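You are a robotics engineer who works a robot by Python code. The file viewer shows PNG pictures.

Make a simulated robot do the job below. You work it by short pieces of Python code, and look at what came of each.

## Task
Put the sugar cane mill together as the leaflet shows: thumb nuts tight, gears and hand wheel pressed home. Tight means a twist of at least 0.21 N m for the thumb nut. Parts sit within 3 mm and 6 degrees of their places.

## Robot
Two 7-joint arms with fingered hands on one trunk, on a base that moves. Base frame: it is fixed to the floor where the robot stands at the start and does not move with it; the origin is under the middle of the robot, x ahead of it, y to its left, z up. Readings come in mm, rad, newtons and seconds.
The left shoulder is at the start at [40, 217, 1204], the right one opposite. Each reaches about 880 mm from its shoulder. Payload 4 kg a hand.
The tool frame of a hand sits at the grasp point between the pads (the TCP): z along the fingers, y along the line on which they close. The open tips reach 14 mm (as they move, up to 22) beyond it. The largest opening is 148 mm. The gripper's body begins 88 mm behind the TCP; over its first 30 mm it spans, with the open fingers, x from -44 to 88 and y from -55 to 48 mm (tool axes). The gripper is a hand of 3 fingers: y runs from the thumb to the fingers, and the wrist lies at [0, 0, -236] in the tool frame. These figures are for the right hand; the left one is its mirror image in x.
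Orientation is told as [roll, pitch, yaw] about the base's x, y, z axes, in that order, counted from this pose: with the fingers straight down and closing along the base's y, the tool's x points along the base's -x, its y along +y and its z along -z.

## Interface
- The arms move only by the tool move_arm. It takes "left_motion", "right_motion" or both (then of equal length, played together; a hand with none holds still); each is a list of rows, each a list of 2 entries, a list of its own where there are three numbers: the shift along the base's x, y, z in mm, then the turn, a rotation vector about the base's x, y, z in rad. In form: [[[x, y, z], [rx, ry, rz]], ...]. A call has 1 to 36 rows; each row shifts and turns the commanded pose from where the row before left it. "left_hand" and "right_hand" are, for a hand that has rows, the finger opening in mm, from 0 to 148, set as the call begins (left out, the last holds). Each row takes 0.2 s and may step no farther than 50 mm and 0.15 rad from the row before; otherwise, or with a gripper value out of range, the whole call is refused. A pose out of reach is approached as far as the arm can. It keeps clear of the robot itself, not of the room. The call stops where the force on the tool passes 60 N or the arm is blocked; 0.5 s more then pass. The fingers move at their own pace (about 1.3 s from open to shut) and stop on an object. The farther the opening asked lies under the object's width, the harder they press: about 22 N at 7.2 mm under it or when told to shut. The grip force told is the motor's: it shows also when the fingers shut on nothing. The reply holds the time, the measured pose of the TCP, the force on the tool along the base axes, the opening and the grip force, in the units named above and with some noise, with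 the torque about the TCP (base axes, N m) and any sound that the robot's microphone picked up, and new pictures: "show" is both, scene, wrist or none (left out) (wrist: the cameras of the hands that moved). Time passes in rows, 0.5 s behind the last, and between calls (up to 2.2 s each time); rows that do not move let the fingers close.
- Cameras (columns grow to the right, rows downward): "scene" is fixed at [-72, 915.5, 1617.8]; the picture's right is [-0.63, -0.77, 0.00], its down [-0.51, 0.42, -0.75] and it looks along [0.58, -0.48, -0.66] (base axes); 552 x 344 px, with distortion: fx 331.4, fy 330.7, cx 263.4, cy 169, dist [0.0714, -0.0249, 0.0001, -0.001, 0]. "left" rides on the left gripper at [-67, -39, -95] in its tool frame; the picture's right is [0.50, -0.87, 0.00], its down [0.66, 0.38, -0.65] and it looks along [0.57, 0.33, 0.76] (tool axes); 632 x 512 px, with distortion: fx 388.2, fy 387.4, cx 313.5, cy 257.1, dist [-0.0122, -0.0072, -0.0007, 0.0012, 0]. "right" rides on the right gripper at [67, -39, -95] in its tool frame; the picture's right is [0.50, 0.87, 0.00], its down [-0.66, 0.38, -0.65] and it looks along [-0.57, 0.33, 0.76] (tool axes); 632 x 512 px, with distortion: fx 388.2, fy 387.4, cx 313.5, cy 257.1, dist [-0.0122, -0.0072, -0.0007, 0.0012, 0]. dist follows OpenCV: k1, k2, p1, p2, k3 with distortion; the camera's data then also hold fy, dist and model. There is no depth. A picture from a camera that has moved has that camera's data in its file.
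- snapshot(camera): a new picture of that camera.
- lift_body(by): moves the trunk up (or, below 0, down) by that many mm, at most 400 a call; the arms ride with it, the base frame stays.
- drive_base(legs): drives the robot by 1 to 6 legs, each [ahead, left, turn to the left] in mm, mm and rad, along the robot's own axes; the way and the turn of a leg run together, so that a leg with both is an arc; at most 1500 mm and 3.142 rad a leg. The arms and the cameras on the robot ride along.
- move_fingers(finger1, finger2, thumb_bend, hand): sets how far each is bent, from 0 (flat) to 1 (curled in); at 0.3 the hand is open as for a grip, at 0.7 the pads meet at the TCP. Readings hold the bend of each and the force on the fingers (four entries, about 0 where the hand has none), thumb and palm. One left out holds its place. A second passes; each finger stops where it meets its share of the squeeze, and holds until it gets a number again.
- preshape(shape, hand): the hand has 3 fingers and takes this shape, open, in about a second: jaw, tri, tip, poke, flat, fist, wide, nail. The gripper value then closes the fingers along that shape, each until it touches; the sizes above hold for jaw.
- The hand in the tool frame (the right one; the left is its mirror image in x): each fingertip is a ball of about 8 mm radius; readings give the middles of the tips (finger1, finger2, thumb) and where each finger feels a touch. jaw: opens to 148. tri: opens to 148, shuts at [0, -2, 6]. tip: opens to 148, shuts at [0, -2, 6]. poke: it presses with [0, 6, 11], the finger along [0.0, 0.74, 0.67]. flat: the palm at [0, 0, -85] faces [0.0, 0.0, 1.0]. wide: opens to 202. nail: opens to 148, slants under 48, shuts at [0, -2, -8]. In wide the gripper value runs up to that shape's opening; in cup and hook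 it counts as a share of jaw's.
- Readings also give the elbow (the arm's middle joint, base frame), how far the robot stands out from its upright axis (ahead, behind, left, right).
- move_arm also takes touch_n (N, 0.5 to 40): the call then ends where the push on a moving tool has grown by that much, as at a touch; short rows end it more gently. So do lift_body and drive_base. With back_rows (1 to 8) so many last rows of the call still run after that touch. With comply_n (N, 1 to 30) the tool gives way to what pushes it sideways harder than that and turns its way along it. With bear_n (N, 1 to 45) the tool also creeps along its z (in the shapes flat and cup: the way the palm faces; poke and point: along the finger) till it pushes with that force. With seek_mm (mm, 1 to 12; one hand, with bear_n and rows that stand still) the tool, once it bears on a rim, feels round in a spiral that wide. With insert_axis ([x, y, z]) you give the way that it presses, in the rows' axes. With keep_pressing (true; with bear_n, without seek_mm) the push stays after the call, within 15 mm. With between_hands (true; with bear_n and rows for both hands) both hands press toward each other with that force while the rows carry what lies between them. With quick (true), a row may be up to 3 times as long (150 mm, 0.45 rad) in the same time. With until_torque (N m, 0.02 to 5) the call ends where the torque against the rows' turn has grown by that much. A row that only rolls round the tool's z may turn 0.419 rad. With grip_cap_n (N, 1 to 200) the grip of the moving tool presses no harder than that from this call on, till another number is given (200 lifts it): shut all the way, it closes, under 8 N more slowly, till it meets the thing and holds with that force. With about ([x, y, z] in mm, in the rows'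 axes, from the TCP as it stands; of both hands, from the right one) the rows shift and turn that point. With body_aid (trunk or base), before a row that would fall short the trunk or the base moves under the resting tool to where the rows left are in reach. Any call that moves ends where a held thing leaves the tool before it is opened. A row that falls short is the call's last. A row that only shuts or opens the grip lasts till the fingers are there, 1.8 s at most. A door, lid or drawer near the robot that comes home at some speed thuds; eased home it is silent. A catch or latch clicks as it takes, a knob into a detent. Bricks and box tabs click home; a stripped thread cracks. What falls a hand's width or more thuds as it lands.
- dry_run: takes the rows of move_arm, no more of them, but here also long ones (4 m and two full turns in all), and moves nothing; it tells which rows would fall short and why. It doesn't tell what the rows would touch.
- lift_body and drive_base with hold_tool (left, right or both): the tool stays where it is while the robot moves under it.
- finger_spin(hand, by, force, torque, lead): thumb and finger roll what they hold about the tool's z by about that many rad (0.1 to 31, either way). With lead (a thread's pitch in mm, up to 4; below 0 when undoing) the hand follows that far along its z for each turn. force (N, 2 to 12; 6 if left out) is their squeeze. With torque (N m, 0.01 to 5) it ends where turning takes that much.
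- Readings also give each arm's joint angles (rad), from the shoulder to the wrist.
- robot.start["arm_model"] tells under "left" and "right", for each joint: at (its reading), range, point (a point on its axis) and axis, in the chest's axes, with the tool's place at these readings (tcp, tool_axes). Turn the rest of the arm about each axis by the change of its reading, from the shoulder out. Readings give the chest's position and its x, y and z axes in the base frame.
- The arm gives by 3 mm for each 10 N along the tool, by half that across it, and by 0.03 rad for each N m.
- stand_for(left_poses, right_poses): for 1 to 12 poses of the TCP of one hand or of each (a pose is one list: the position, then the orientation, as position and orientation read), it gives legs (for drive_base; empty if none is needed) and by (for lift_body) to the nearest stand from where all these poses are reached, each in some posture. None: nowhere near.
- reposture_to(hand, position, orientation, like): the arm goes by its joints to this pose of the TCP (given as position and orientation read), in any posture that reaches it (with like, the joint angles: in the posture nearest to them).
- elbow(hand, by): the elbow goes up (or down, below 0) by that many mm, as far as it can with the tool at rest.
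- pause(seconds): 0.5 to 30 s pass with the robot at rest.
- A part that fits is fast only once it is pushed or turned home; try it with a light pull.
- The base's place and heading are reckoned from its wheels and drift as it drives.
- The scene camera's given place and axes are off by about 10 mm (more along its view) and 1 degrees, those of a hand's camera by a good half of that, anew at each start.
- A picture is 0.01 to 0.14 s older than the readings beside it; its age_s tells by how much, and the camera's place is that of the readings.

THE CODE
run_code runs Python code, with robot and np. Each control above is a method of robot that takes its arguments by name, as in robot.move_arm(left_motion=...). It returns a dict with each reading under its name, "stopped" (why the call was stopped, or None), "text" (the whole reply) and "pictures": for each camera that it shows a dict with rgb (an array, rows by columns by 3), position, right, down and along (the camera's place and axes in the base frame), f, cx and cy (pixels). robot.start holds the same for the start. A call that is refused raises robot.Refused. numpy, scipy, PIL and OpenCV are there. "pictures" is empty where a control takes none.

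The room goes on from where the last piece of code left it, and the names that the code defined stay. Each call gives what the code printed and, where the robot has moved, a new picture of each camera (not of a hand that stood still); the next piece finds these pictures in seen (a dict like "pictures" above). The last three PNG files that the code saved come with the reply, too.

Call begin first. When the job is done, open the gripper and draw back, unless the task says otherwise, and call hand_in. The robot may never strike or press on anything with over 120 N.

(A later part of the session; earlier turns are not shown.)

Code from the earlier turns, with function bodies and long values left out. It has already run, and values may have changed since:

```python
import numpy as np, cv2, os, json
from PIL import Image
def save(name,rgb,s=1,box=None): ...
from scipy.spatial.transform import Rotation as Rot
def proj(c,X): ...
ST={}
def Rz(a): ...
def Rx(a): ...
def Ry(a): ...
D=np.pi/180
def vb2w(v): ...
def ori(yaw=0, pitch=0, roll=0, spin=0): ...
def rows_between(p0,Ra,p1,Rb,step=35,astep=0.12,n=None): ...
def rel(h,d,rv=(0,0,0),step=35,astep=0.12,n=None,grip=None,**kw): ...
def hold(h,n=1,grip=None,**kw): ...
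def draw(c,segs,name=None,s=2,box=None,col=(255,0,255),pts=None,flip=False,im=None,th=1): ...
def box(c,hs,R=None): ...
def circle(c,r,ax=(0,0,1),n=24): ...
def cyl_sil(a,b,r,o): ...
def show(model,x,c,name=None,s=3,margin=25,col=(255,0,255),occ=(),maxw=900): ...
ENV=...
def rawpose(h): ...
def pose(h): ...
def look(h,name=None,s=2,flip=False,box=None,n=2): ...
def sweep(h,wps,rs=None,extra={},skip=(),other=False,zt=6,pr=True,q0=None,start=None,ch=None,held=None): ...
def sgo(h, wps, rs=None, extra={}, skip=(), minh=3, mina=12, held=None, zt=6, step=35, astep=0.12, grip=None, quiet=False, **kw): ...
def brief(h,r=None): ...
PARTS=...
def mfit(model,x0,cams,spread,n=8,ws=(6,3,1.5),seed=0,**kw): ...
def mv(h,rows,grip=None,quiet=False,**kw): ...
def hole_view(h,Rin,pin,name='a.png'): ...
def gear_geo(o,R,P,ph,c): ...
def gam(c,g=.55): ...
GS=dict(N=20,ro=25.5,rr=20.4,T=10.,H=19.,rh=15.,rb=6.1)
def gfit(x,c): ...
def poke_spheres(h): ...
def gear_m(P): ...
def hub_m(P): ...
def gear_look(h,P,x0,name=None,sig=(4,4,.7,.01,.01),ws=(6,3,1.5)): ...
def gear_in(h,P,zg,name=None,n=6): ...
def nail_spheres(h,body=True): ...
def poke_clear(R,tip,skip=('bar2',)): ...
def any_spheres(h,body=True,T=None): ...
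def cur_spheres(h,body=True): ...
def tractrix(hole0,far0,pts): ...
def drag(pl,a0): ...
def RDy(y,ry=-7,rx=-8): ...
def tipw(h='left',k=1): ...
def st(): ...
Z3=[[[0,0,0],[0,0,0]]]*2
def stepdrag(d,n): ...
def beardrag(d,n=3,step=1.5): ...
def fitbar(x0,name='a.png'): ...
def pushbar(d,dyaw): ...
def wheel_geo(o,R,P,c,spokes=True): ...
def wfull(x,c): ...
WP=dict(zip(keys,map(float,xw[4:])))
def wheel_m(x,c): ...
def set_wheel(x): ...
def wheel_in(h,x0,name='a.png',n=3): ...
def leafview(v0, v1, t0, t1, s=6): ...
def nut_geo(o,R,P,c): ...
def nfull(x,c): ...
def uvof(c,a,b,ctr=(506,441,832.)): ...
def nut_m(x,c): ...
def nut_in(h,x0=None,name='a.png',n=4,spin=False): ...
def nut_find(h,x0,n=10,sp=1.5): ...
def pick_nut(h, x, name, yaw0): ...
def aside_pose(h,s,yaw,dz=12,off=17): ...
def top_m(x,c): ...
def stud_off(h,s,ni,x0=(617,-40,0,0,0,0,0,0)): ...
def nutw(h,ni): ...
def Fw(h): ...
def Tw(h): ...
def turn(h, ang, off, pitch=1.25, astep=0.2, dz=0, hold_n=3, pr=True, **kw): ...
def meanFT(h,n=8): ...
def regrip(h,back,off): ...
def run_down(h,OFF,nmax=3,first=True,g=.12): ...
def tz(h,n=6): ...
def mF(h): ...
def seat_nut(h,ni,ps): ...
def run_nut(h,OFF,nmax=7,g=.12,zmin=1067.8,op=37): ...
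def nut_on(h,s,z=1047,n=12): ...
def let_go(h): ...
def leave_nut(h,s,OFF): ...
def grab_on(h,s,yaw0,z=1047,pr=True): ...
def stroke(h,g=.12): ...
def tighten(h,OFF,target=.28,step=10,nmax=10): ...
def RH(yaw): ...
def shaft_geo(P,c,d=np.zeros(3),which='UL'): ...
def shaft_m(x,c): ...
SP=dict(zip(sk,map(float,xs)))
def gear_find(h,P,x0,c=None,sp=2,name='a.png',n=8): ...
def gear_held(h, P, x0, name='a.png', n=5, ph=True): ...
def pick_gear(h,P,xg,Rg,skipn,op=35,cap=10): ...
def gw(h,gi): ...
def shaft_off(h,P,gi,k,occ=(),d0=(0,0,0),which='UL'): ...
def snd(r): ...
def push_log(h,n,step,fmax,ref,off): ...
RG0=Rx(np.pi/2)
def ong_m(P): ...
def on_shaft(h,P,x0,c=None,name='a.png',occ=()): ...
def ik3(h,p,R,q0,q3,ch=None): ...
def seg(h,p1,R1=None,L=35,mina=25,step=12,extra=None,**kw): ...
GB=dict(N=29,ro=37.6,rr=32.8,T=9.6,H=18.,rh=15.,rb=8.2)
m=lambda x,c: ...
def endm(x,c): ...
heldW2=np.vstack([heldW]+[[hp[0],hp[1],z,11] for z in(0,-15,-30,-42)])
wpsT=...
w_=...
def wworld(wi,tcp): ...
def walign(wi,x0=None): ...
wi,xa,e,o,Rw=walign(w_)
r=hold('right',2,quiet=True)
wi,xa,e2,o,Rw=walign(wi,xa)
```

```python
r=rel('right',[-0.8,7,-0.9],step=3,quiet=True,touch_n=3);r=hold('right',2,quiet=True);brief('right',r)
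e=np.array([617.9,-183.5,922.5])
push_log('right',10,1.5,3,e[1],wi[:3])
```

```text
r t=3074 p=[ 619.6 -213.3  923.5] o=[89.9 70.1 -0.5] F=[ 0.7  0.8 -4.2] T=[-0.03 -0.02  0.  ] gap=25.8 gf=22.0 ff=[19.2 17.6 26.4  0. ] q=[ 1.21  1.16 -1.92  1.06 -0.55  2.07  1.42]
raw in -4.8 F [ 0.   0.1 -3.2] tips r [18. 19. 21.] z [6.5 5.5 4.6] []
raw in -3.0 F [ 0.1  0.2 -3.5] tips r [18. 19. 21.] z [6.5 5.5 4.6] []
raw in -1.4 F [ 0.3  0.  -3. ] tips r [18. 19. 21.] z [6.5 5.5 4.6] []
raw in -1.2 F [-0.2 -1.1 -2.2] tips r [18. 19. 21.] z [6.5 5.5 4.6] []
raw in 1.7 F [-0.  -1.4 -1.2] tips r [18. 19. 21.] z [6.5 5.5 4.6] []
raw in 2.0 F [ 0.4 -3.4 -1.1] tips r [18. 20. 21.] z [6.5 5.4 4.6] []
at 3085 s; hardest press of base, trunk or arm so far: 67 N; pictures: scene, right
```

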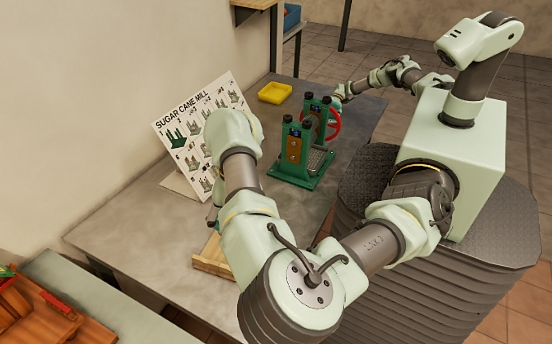

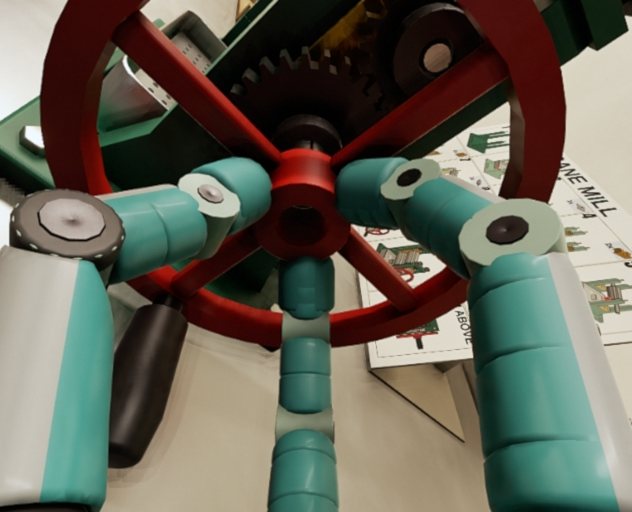

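```python
r=mv('right',rows_between(np.zeros(3),np.eye(3),[0,0,0.7],np.eye(3),n=2)+Z3*2,quiet=True);print(vb2w(ST['right_mean force']),Tw('right'))
push_log('right',6,1.0,4,e[1],wi[:3])
w_,c=wheel_in('right',wi,n=2)
```

```text
[ 0.626 -3.737 -0.91 ] [0.022 0.001 0.01 ]
raw in 0.4 F [ 1.7 -5.2 -1.4] tips r [18. 20. 21.] z [6.5 5.5 4.6] []
  747 [  -0.08   -1.68   23.87   -0.82   -0.7  -198.91] [(493, 0.41)]
  737 [  -0.22   -1.63   23.77   -0.74   -0.8  -198.65] [(494, 0.42)]
at 3089 s; hardest press of base, trunk or arm so far: 67 N; pictures: scene, a.png
```

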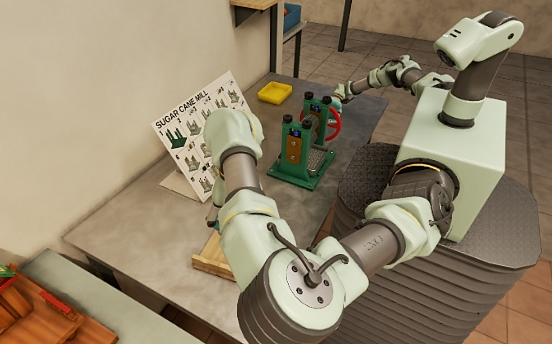

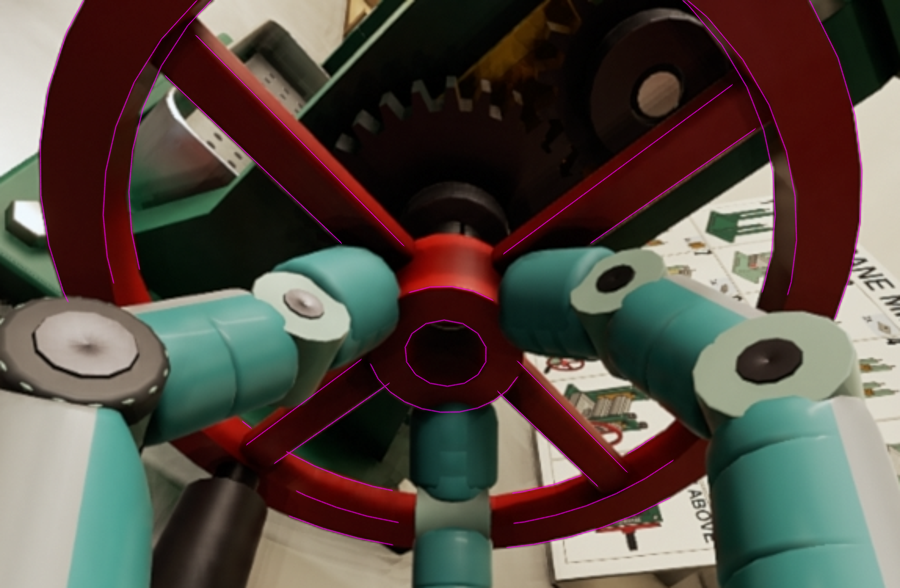

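```python
wi_,xa_,e3,o,Rw=walign(w_,xa)
r=rel('right',[0,-5,0],step=2,quiet=True);r=hold('right',3,quiet=True);print(vb2w(ST['right_mean force']))
wi_,xa_,e3,o,Rw=walign(w_,xa)
```

```text
758 [  -0.07   -1.64   23.85   -0.76   -0.65 -198.91] [(493, 0.4)]
  706 [  -0.18   -1.61   23.78   -0.71   -0.73 -198.73] [(494, 0.45)]
  670 [-0.01  1.6  -0.72 -1.84  0.1   1.99] [(563, 0.59)]
  668 [ 0.31  1.79 -0.56 -1.51  0.69  2.17] [(568, 0.6)]
  658 [-2.85  1.65 -2.22 -1.25  0.04  1.83] [(553, 0.59)]
shaft end [ 618.49 -182.71  922.88] wheel [ 618.32 -182.89  923.73] axis [0.8 1.1] handle az -89.1
[ 0.054 -0.078 -3.05 ]
  800 [  -0.31   -2.07   24.06   -0.04   -0.42 -199.28] [(496, 0.37)]
  760 [  -0.37   -2.03   24.02   -0.01   -0.47 -199.18] [(494, 0.4)]
  717 [ 0.09  3.36 -0.09 -1.15  0.51  2.17] [(588, 0.57)]
  707 [-3.11  0.53 -2.08 -0.88  0.71  1.83] [(537, 0.51)]
  694 [ 0.09  0.18 -1.29 -1.76 -0.65  2.01] [(534, 0.52)]
shaft end [ 618.59 -180.77  923.51] wheel [ 617.72 -183.58  923.19] axis [-0.1  0.5] handle az -89.5
at 3091 s; hardest press of base, trunk or arm so far: 67 N; pictures: scene, a.png
```

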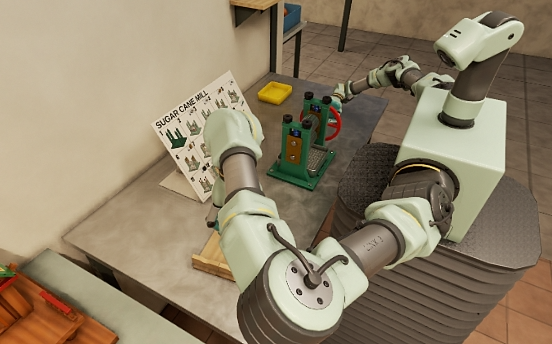

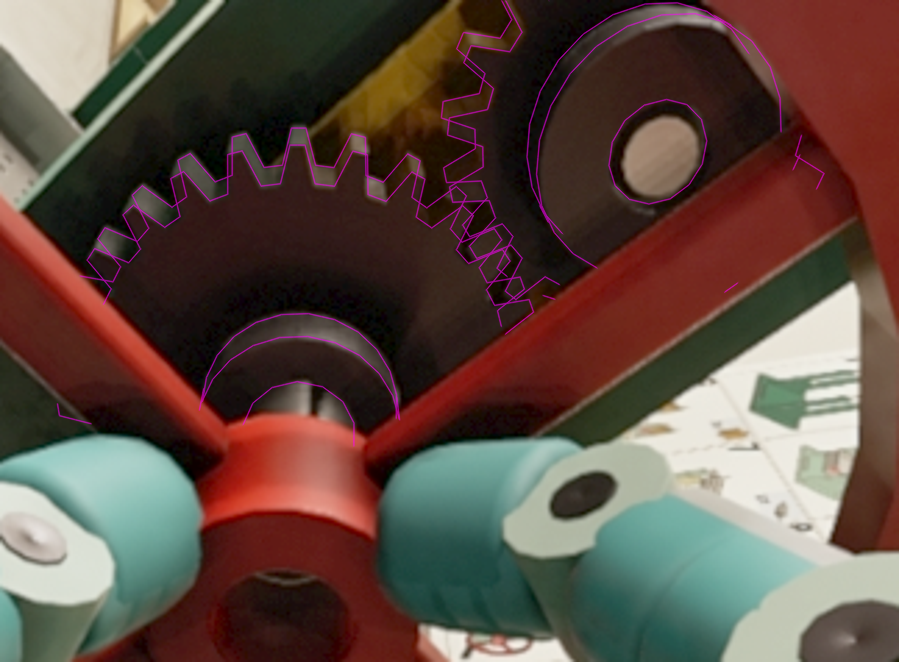

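```python
r=rel('right',[0,-3,0],step=2,quiet=True)
r=rel('right',[0.9,1.5,0.6],n=2,quiet=True);r=hold('right',2,quiet=True);print(vb2w(ST['right_mean force']),wworld(wi,pose('right'))[0])
push_log('right',10,1.2,4,e[1],wi[:3])
```

```text
[-0.04  -0.168 -3.27 ] [ 618.666 -185.644  923.691]
raw in -1.0 F [ 0.2 -0.1 -3.2] tips r [18. 19. 21.] z [6.5 6.  4.6] []
raw in -1.2 F [ 0.  -0.  -3.1] tips r [18. 19. 22.] z [6.5 6.  5.8] []
raw in 1.5 F [-0.3 -0.2 -3. ] tips r [18. 19. 22.] z [6.5 6.  6.8] []
raw in 2.5 F [-0.9 -0.3 -4.1] tips r [18. 19. 22.] z [6.5 6.  6.8] []
raw in 3.0 F [-0.8 -0.5 -3.2] tips r [18. 19. 22.] z [5.6 6.  6.8] []
raw in 6.1 F [-0.4  0.  -2.8] tips r [18. 20. 22.] z [5.6 4.5 6.8] []
raw in 6.2 F [-1.2 -0.4 -2.3] tips r [18. 20. 22.] z [5.6 4.5 6.8] []
raw in 6.4 F [-1.6 -0.8 -2.1] tips r [18. 20. 22.] z [5.6 4.5 6.8] []
raw in 8.4 F [-1.8 -1.1 -2.6] tips r [18. 19. 22.] z [5.9 6.  6.8] []
raw in 10.2 F [-1.  -0.4 -2.6] tips r [18. 19. 22.] z [5.9 6.  6.8] []
at 3113 s; hardest press of base, trunk or arm so far: 67 N; pictures: scene, right
```

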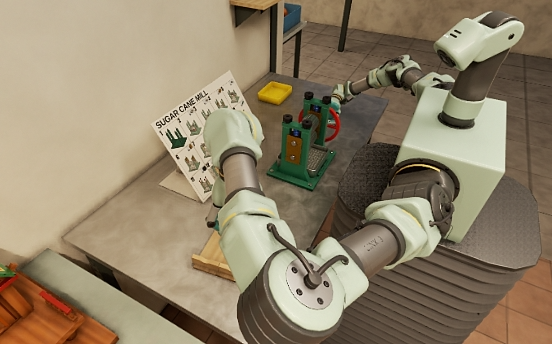

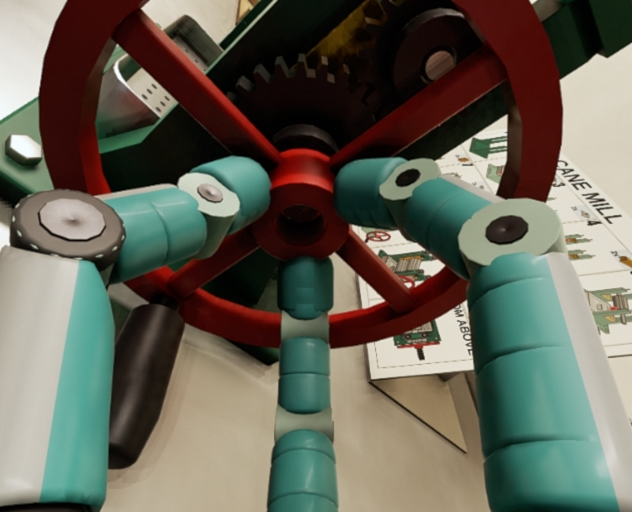

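```python
r=rel('right',[-0.3,0,0],n=1,quiet=True)
push_log('right',22,1.0,13,e[1],wi[:3])
c=gam(look('right'),.55);save('a.png',c['rgb'],3,(150,0,480,330))
```

```text
raw in 9.7 F [-0.7 -0.7 -2.4] tips r [18. 19. 21.] z [5.9 6.  6.1] []
raw in 11.8 F [-2.  -0.7 -2.5] tips r [18. 19. 22.] z [5.9 6.  5.9] []
raw in 13.3 F [-2.9 -1.8 -1.7] tips r [18. 19. 22.] z [5.9 6.  5.9] []
raw in 16.1 F [-2.5 -1.7 -1.1] tips r [18. 19. 20.] z [5.9 6.  6.4] []
raw in 17.4 F [-1.6 -1.  -2. ] tips r [18. 19. 20.] z [5.9 6.  6.4] []
raw in 17.5 F [-1.4 -0.8 -1.8] tips r [18. 19. 20.] z [5.9 6.  6.4] []
raw in 15.2 F [-3.5 -2.7  0.1] tips r [18. 19. 22.] z [5.9 6.  5.2] []
raw in 18.1 F [-3.8 -2.8 -1.4] tips r [18. 19. 22.] z [6.5 6.  5.2] []
raw in 19.7 F [-1.1 -0.6 -1.9] tips r [19. 19. 21.] z [5.9 6.  6.6] []
raw in 20.1 F [-1.1 -0.7 -2.3] tips r [19. 19. 21.] z [5.9 6.  6.6] []
raw in 21.3 F [-2.7 -1.8 -2.3] tips r [19. 19. 22.] z [5.9 6.  6.3] []
raw in 20.7 F [-4.3 -4.2 -0.9] tips r [18. 19. 22.] z [6.4 5.6 6.3] ['heard: snap']
raw in 20.9 F [-2.3 -6.5 -0.8] tips r [18. 19. 21.] z [6.4 5.6 5.4] []
raw in 21.0 F [-3.6 -7.4  0.7] tips r [18. 19. 21.] z [6.4 5.6 5.4] []
raw in 21.0 F [-3.1 -8.9 -0.5] tips r [18. 19. 21.] z [6.4 5.6 5.4] []
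raw in 21.1 F [ -3.7 -11.5  -0.3] tips r [18. 19. 21.] z [6.4 5.6 5.4] []
raw in 21.3 F [ -4.9 -14.6  -0.2] tips r [18. 19. 21.] z [6.4 5.6 5.4] []
at 3145 s; hardest press of base, trunk or arm so far: 67 N; pictures: scene, right, a.png
```

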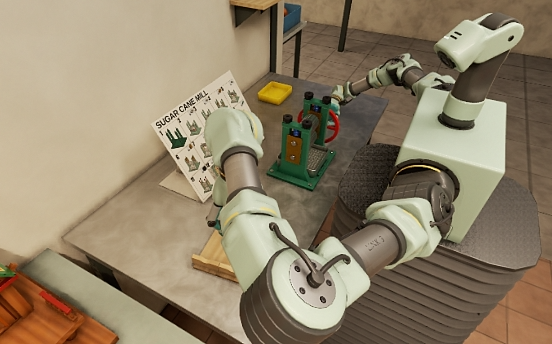

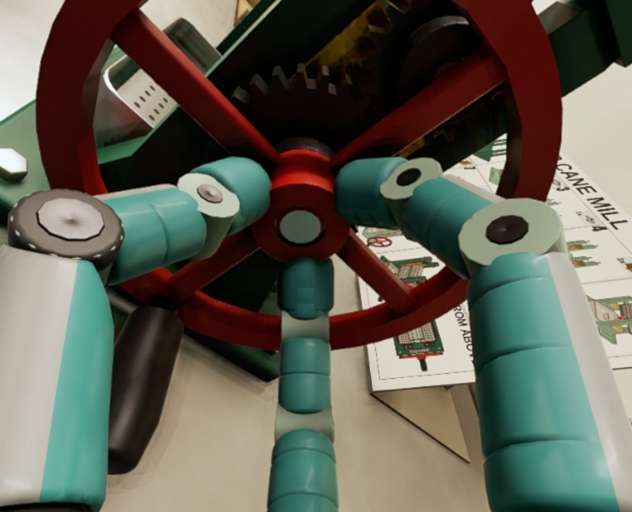

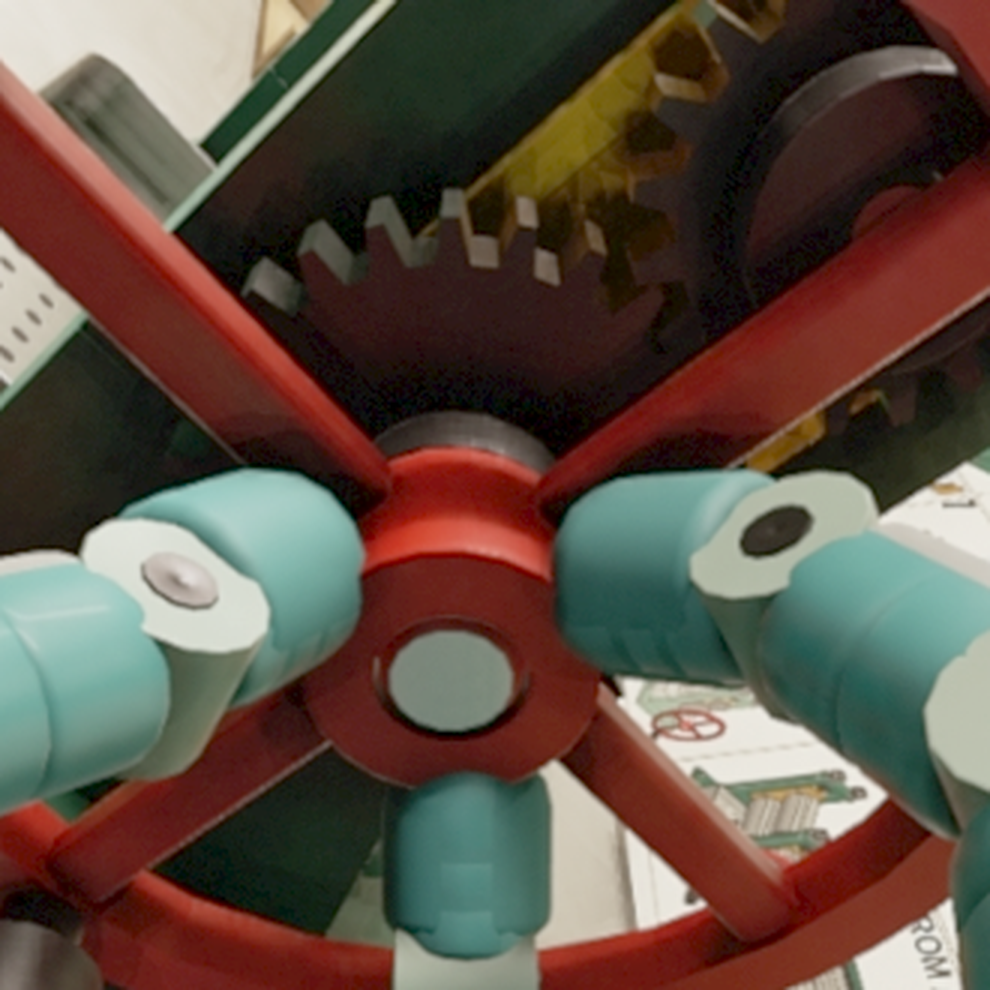

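```python
r=rel('right',[-0.6,0,0.3],n=1,quiet=True)
for i in range(16):
    r=mv('right',rows_between(np.zeros(3),np.eye(3),[0,-1.0,0],np.eye(3),n=2)+Z3*2,quiet=True);F=vb2w(ST['right_mean force'])
    p,R=rawpose('right');print('raw in %.1f'%((p+R@wi[:3])[1]-e[1]),F.round(1),snd(r))
    if F[1]>2.3: break
c=gam(look('right'),.55);save('a.png',c['rgb'],3,(150,0,480,330))
```

```text
raw in 20.3 [ -3.2 -12.1  -0.9] []
raw in 20.3 [ -4.8 -10.2  -0.4] []
raw in 20.3 [-3.  -9.1 -0.7] []
raw in 20.2 [-3.7 -7.4 -0.8] []
raw in 20.1 [-2.9 -4.9  0. ] []
raw in 19.9 [-1.7 -2.9 -1.4] []
raw in 20.0 [ 1.1 -1.8 -2. ] []
raw in 19.9 [-1.2 -0.8 -2. ] []
raw in 20.9 [-2.4  3.1 -1.9] []
at 3162 s; hardest press of base, trunk or arm so far: 67 N; pictures: scene, a.png
```

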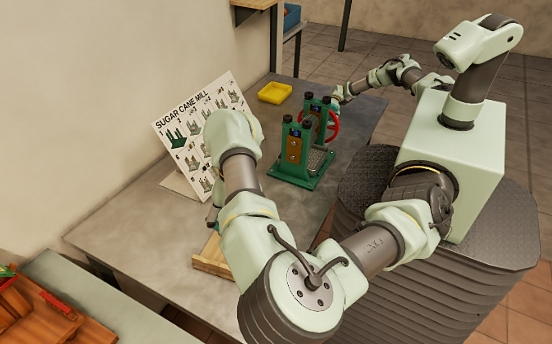

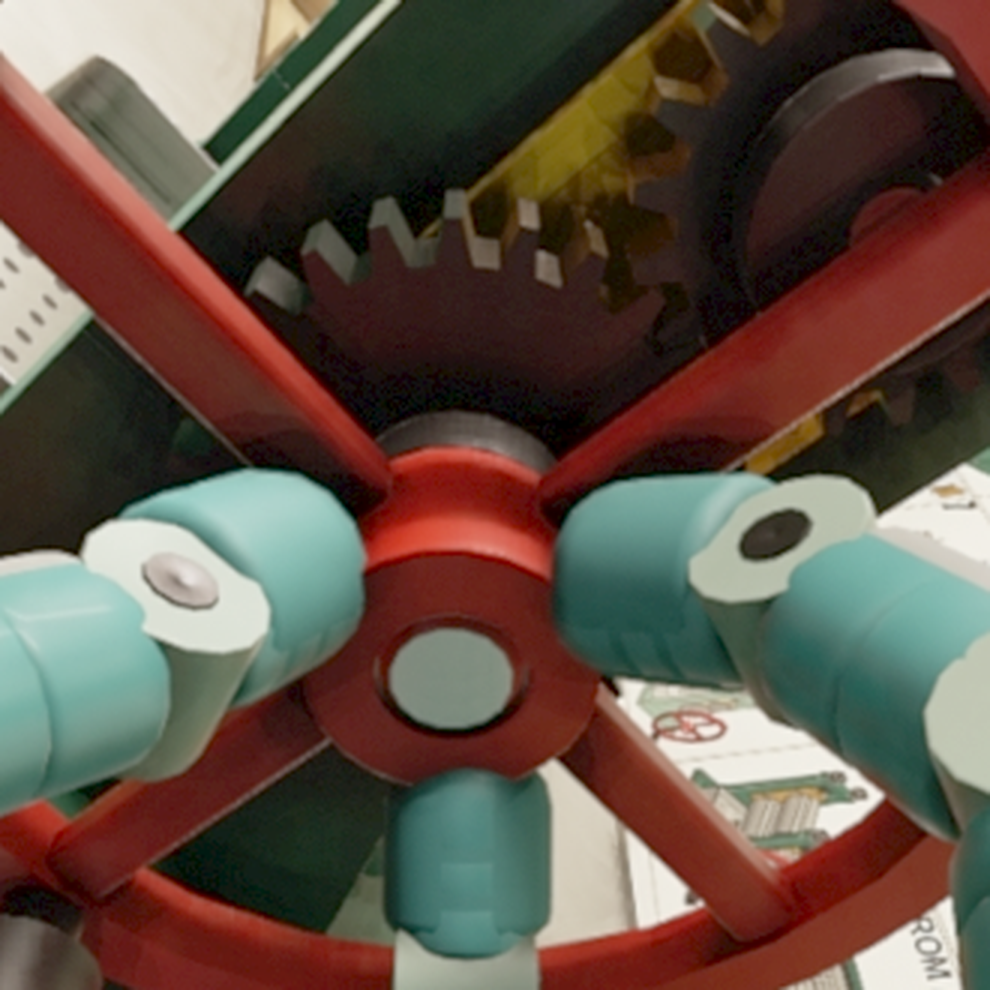

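```python
r=rel('right',[0,1.3,0],n=2,quiet=True);r=hold('right',3,quiet=True);print(vb2w(ST['right_mean force']))
r=hold('right',4,42,quiet=True);print(Fw('right'),np.array(ST['right_fingertips']),snd(r))
r=rel('right',[0,-30,0],step=5,quiet=True,touch_n=3);print(r['stopped'],Fw('right'),snd(r))
if not r['stopped']:
    r=rel('right',[0,-55,0],step=8,quiet=True,touch_n=3);print(r['stopped'],Fw('right'),snd(r))
brief('right',r)
c=gam(look('right',n=3),.7);save('a.png',c['rgb'],2)
```

```text
[-3.477  1.332 -1.73 ]
[ 0.685  0.575 -0.1  ] [[ 24.7  14.1   6.4]
 [-25.4  14.    6.2]
 [ -0.2 -28.7   5.4]] []
None [ 0.239  0.551 -0.4  ] []
None [ 0.603 -0.37  -0.1  ] []
r t=3171 p=[ 620.2 -273.6  925.8] o=[90.5 70.1  0.5] F=[ 0.6 -0.4 -0.1] T=[ 0.    0.01 -0.04] gap=41.6 gf=0.0 ff=[0.1 0.1 0.  0. ] q=[ 1.17  1.07 -1.93  0.68 -0.88  2.61  1.07]
at 3171 s; hardest press of base, trunk or arm so far: 67 N; pictures: scene, right, a.png
```

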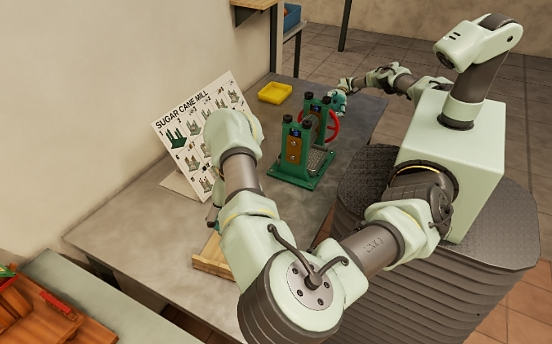

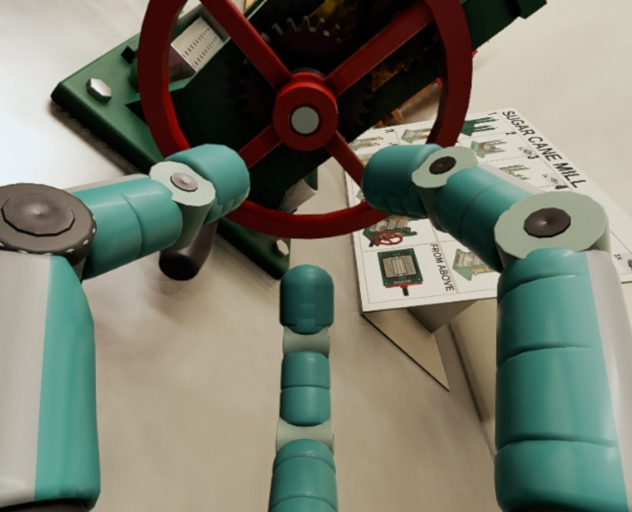

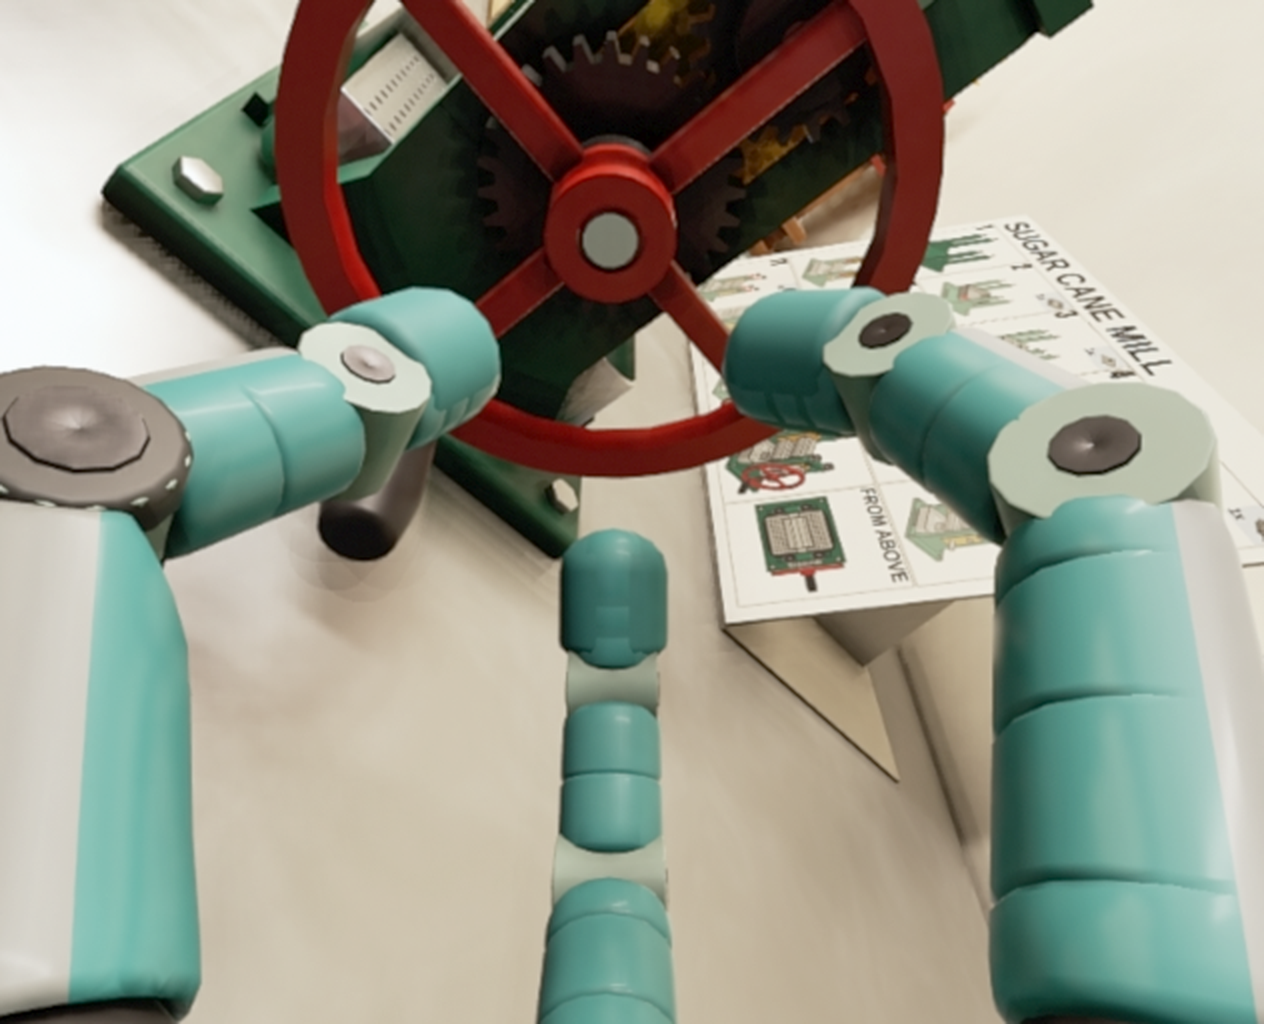

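```python
ENV['wheelM']=box([618,-174,923],[82,12,82]);ENV['whandleM']=box([618,-200,847],[12,40,12])
wps=[([615,-290,990],Rx(70*D)@ori(-65)),([610,-300,1040],Rx(40*D)@ori(-50)),([600,-300,1090],ori(-30)),([525,-230,1080],ori(-30)),([515,-165,1060],ori(-30))]
r=sgo('right',wps,extra=PARTS,step=20)
r=hold('right',6,120,quiet=True) if sweep('right',[(None,None)],rs=(70,70,70),extra=PARTS,pr=True)[0]>12 else None
c=gam(look('right',n=4),.7);cE2=c
save('a.png',c['rgb'][::-1,::-1],2)
P_=proj(c,np.array([[618,-150,950]]))[0]
im=draw(c,[],None,4,(P_[0]-120,P_[1]-120,P_[0]+120,P_[1]+120));Image.fromarray(im[::-1,::-1]).save('b.png')
```

```text
r t=3180 p=[ 515.3 -165.  1060.2] o=[ -0.1   0.1 -29.8] F=[ 0.2  0.  -0.2] T=[0.01 0.02 0.01] gap=41.6 gf=0.0 ff=[0.  0.1 0.1 0. ] q=[ 2.16  1.22 -1.72  2.32 -1.89  2.15  2.46]
  arm clear (176.0, 'nutRF', 22)
  hand (15.3, 'nutRF', 'f2', 0.0) arm (173.7, 'nutRF', 22)
at 3183 s; hardest press of base, trunk or arm so far: 67 N; pictures: scene, right, a.png, b.png
```

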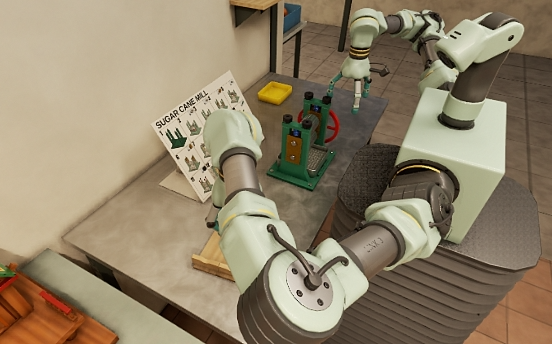

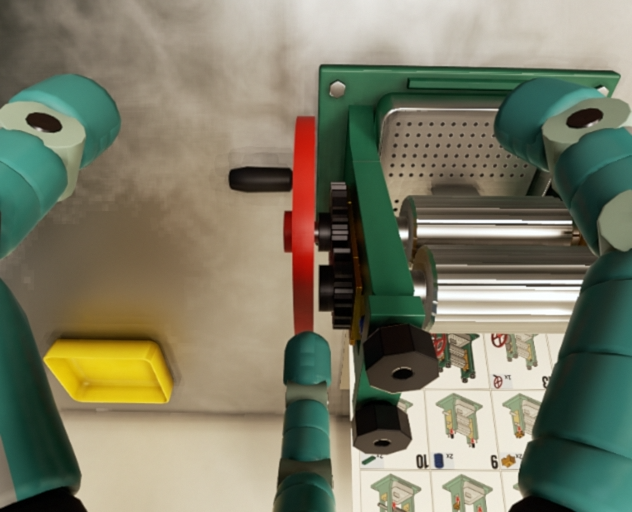

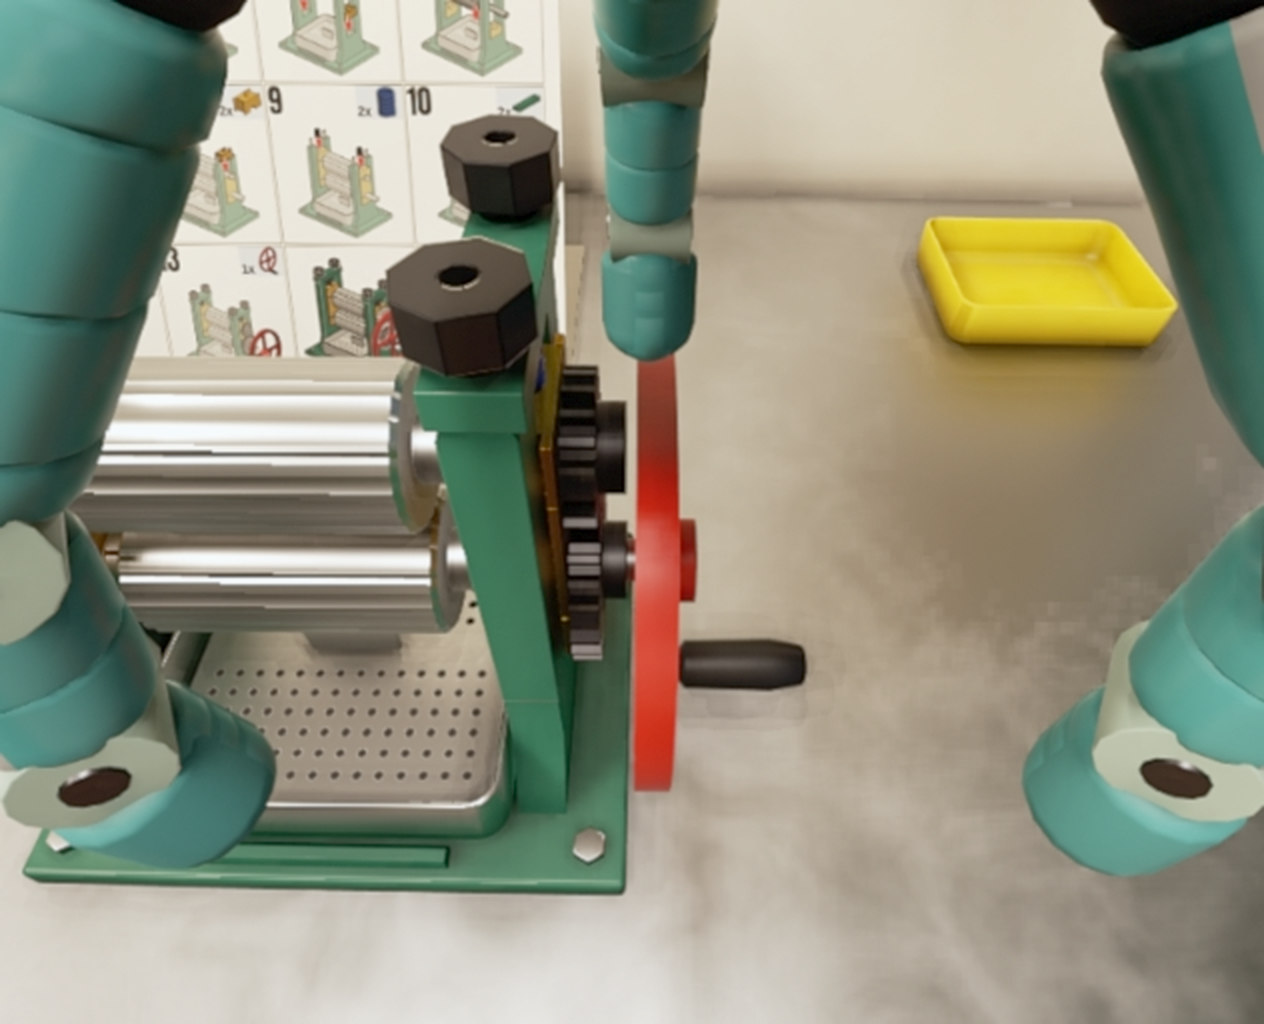

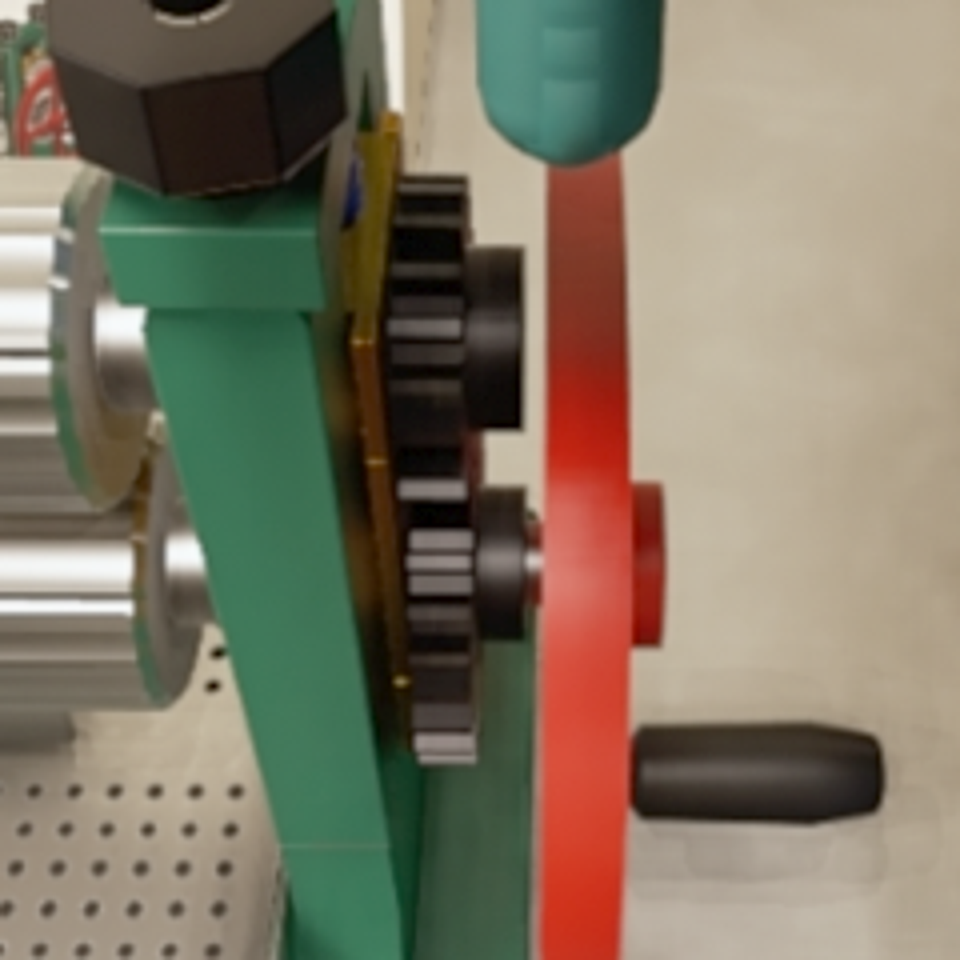

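```python
r=sgo('right',[([505,-165,1110],ori(-30)),([505,-40,1110],ori(-30)),([515,-40,1070],ori(-30))],extra=PARTS,step=25)
c=gam(look('right',n=4),.8);cF=c
save('a.png',c['rgb'][::-1,::-1],2);print(c['position'])
print({k:(ENV[k][0].round(1),ENV[k][1].round(1)) for k in('rlo0','rup0','blocksL','blocksR','post-1-1','post-11','post1-1','post11','rlos','rups','barL','barR','plate')})
```

```text
r t=3185 p=[ 515.  -40. 1070.] o=[  0.1  -0.1 -30.2] F=[-0.7 -0.7  0.1] T=[-0.03  0.    0.02] gap=118.7 gf=0.0 ff=[0.1 0.1 0.1 0.1] q=[ 2.05  0.84 -1.54  2.36 -1.72  1.97  2.99]
[ 441.008  -38.17  1166.811]
{'rlo0': (array([617.4, -40. , 924. ]), array([53.7, 26.7,  7.3])), 'rup0': (array([617.4, -40. , 983. ]), array([53.7, 26.7,  7.3])), 'blocksL': (array([617.4,  45. , 954. ]), array([26. , 13.4, 53.5])), 'blocksR': (array([ 617.4, -125. ,  954. ]), array([26. , 13.4, 53.5])), 'post-1-1': (array([ 584.4, -125. ,  933. ]), array([ 12.,  10., 102.])), 'post-11': (array([584.4,  45. , 933. ]), array([ 12.,  10., 102.])), 'post1-1': (array([ 650.4, -125. ,  933. ]), array([ 12.,  10., 102.])), 'post11': (array([650.4,  45. , 933. ]), array([ 12.,  10., 102.])), 'rlos': (array([617.4, -61. , 924. ]), array([123.,   9.,   9.])), 'rups': (array([617.4, -48.5, 983. ]), array([110.5,   9. ,   9. ])), 'barL': (array([ 617.4,   45. , 1041. ]), array([47., 12.,  6.])), 'barR': (array([ 617.4, -125. , 1041. ]), array([47., 12.,  6.])), 'plate': (array([617.4, -40. , 828. ]), array([ 90., 120.,   7.]))}
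at 3185 s; hardest press of base, trunk or arm so far: 67 N; pictures: scene, right, a.png
```

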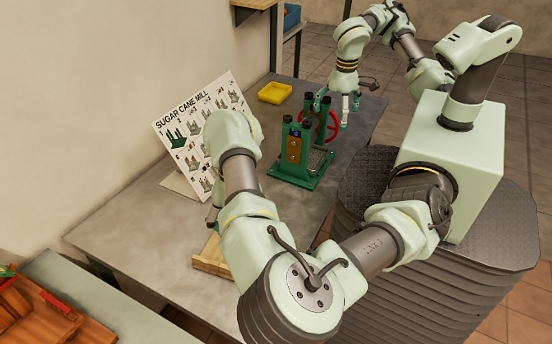

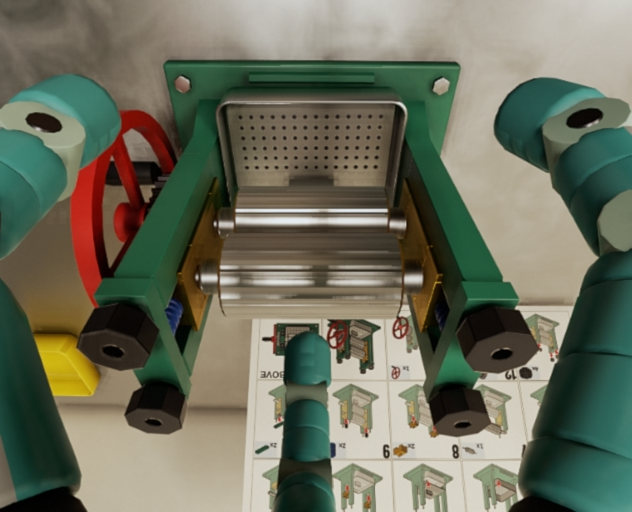

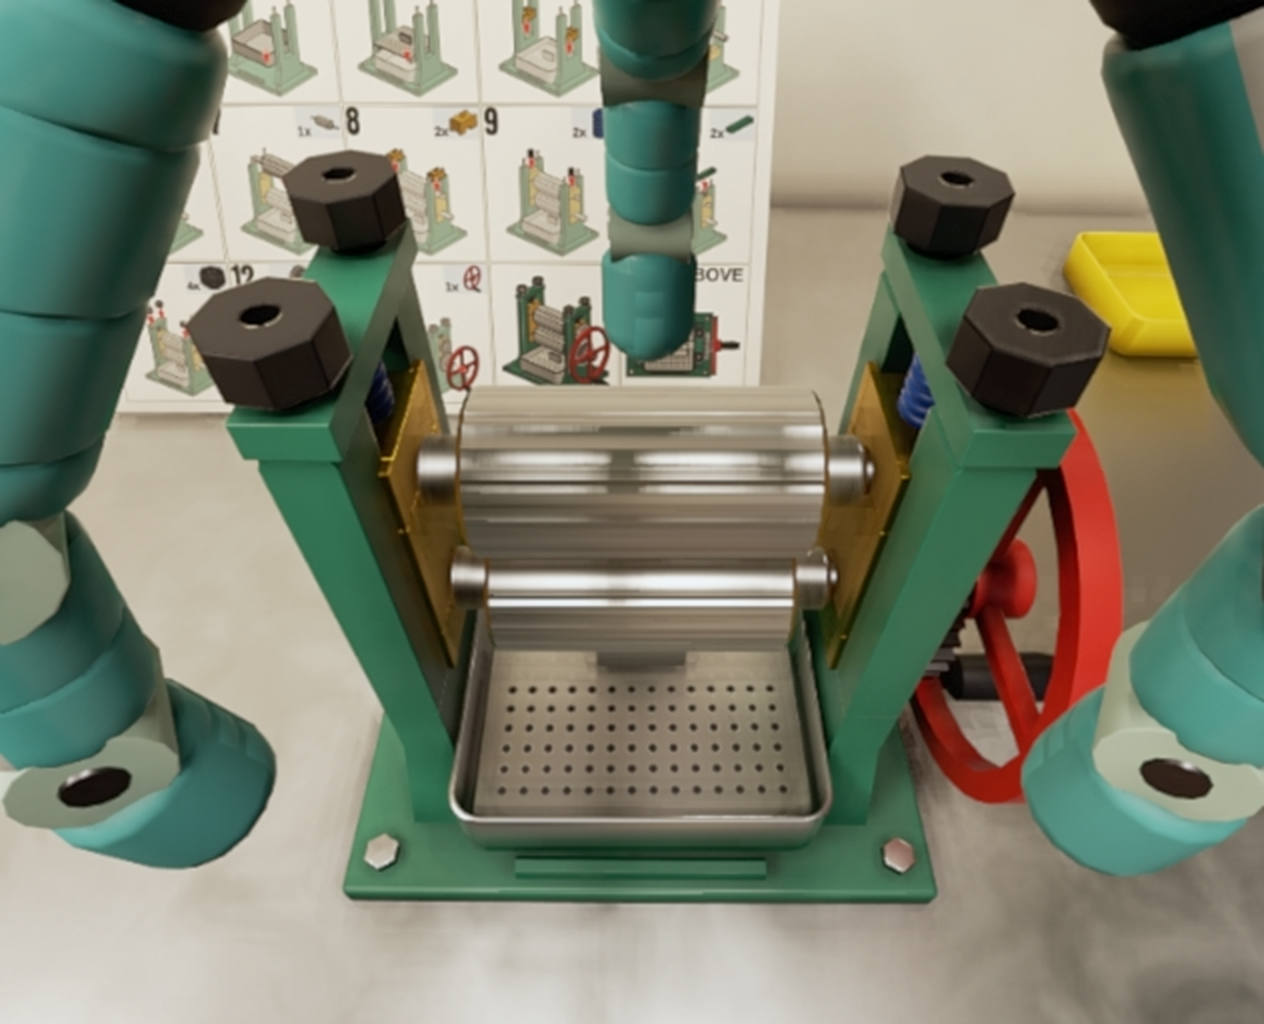

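```python
c=cF
im=draw(c,[],None,5,(175,185,445,325));Image.fromarray(im[::-1,::-1]).save('a.png')
def mm(x,c):
    # x: frame v, upper roller v, lower roller v, du, dz, half length, radius, block inner half gap
    v0,vu,vl,du,dz,L,r_,g=x;sg=[]
    for z,v in((983,vu),(924,vl)):
        for s in(1,-1):
            ts=np.radians(np.linspace(70,190,9) if z>950 else np.linspace(135,205,6));P=[[617.4+du+r_*np.cos(t),v+s*L,z+dz+r_*np.sin(t)] for t in ts];sg+=[[P[i],P[i+1]] for i in range(len(P)-1)]
    for s in(1,-1):
        sg+=[[[591.4+du,v0+s*g,903+dz],[591.4+du,v0+s*g,1004+dz]],[[594+du,v0+s*g,1007.5+dz],[641+du,v0+s*g,1007.5+dz]]]
    return sg,[]
x=mfit(mm,[-40,-40,-40,0,0,55,27.5,69],[c],[.7,.7,.7,.5,.5,1,.3,1],n=10,ws=(4,2,1.5),sig=[3,3,3,2,2,4,2,4],spacing=1.5,thr=2)
print('upper off',x[1]-x[0],'lower off',x[2]-x[0])
im=draw(c,mm(x,c)[0],None,5,(175,185,445,325));Image.fromarray(im[::-1,::-1]).save('b.png')
```

```text
481 [-40.09 -38.79 -38.82   1.02   0.68  53.99  28.27  72.99] [(202, 0.17)]
  481 [-40.09 -38.77 -38.83   0.94   0.77  53.94  28.34  72.95] [(202, 0.17)]
  420 [-38.49 -39.29 -39.6   -0.16  -0.45  53.54  27.19  70.65] [(193, 0.21)]
upper off 1.3010819668193818 lower off 1.2687271866052399
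at 3185 s; hardest press of base, trunk or arm so far: 67 N; pictures: a.png, b.png
```

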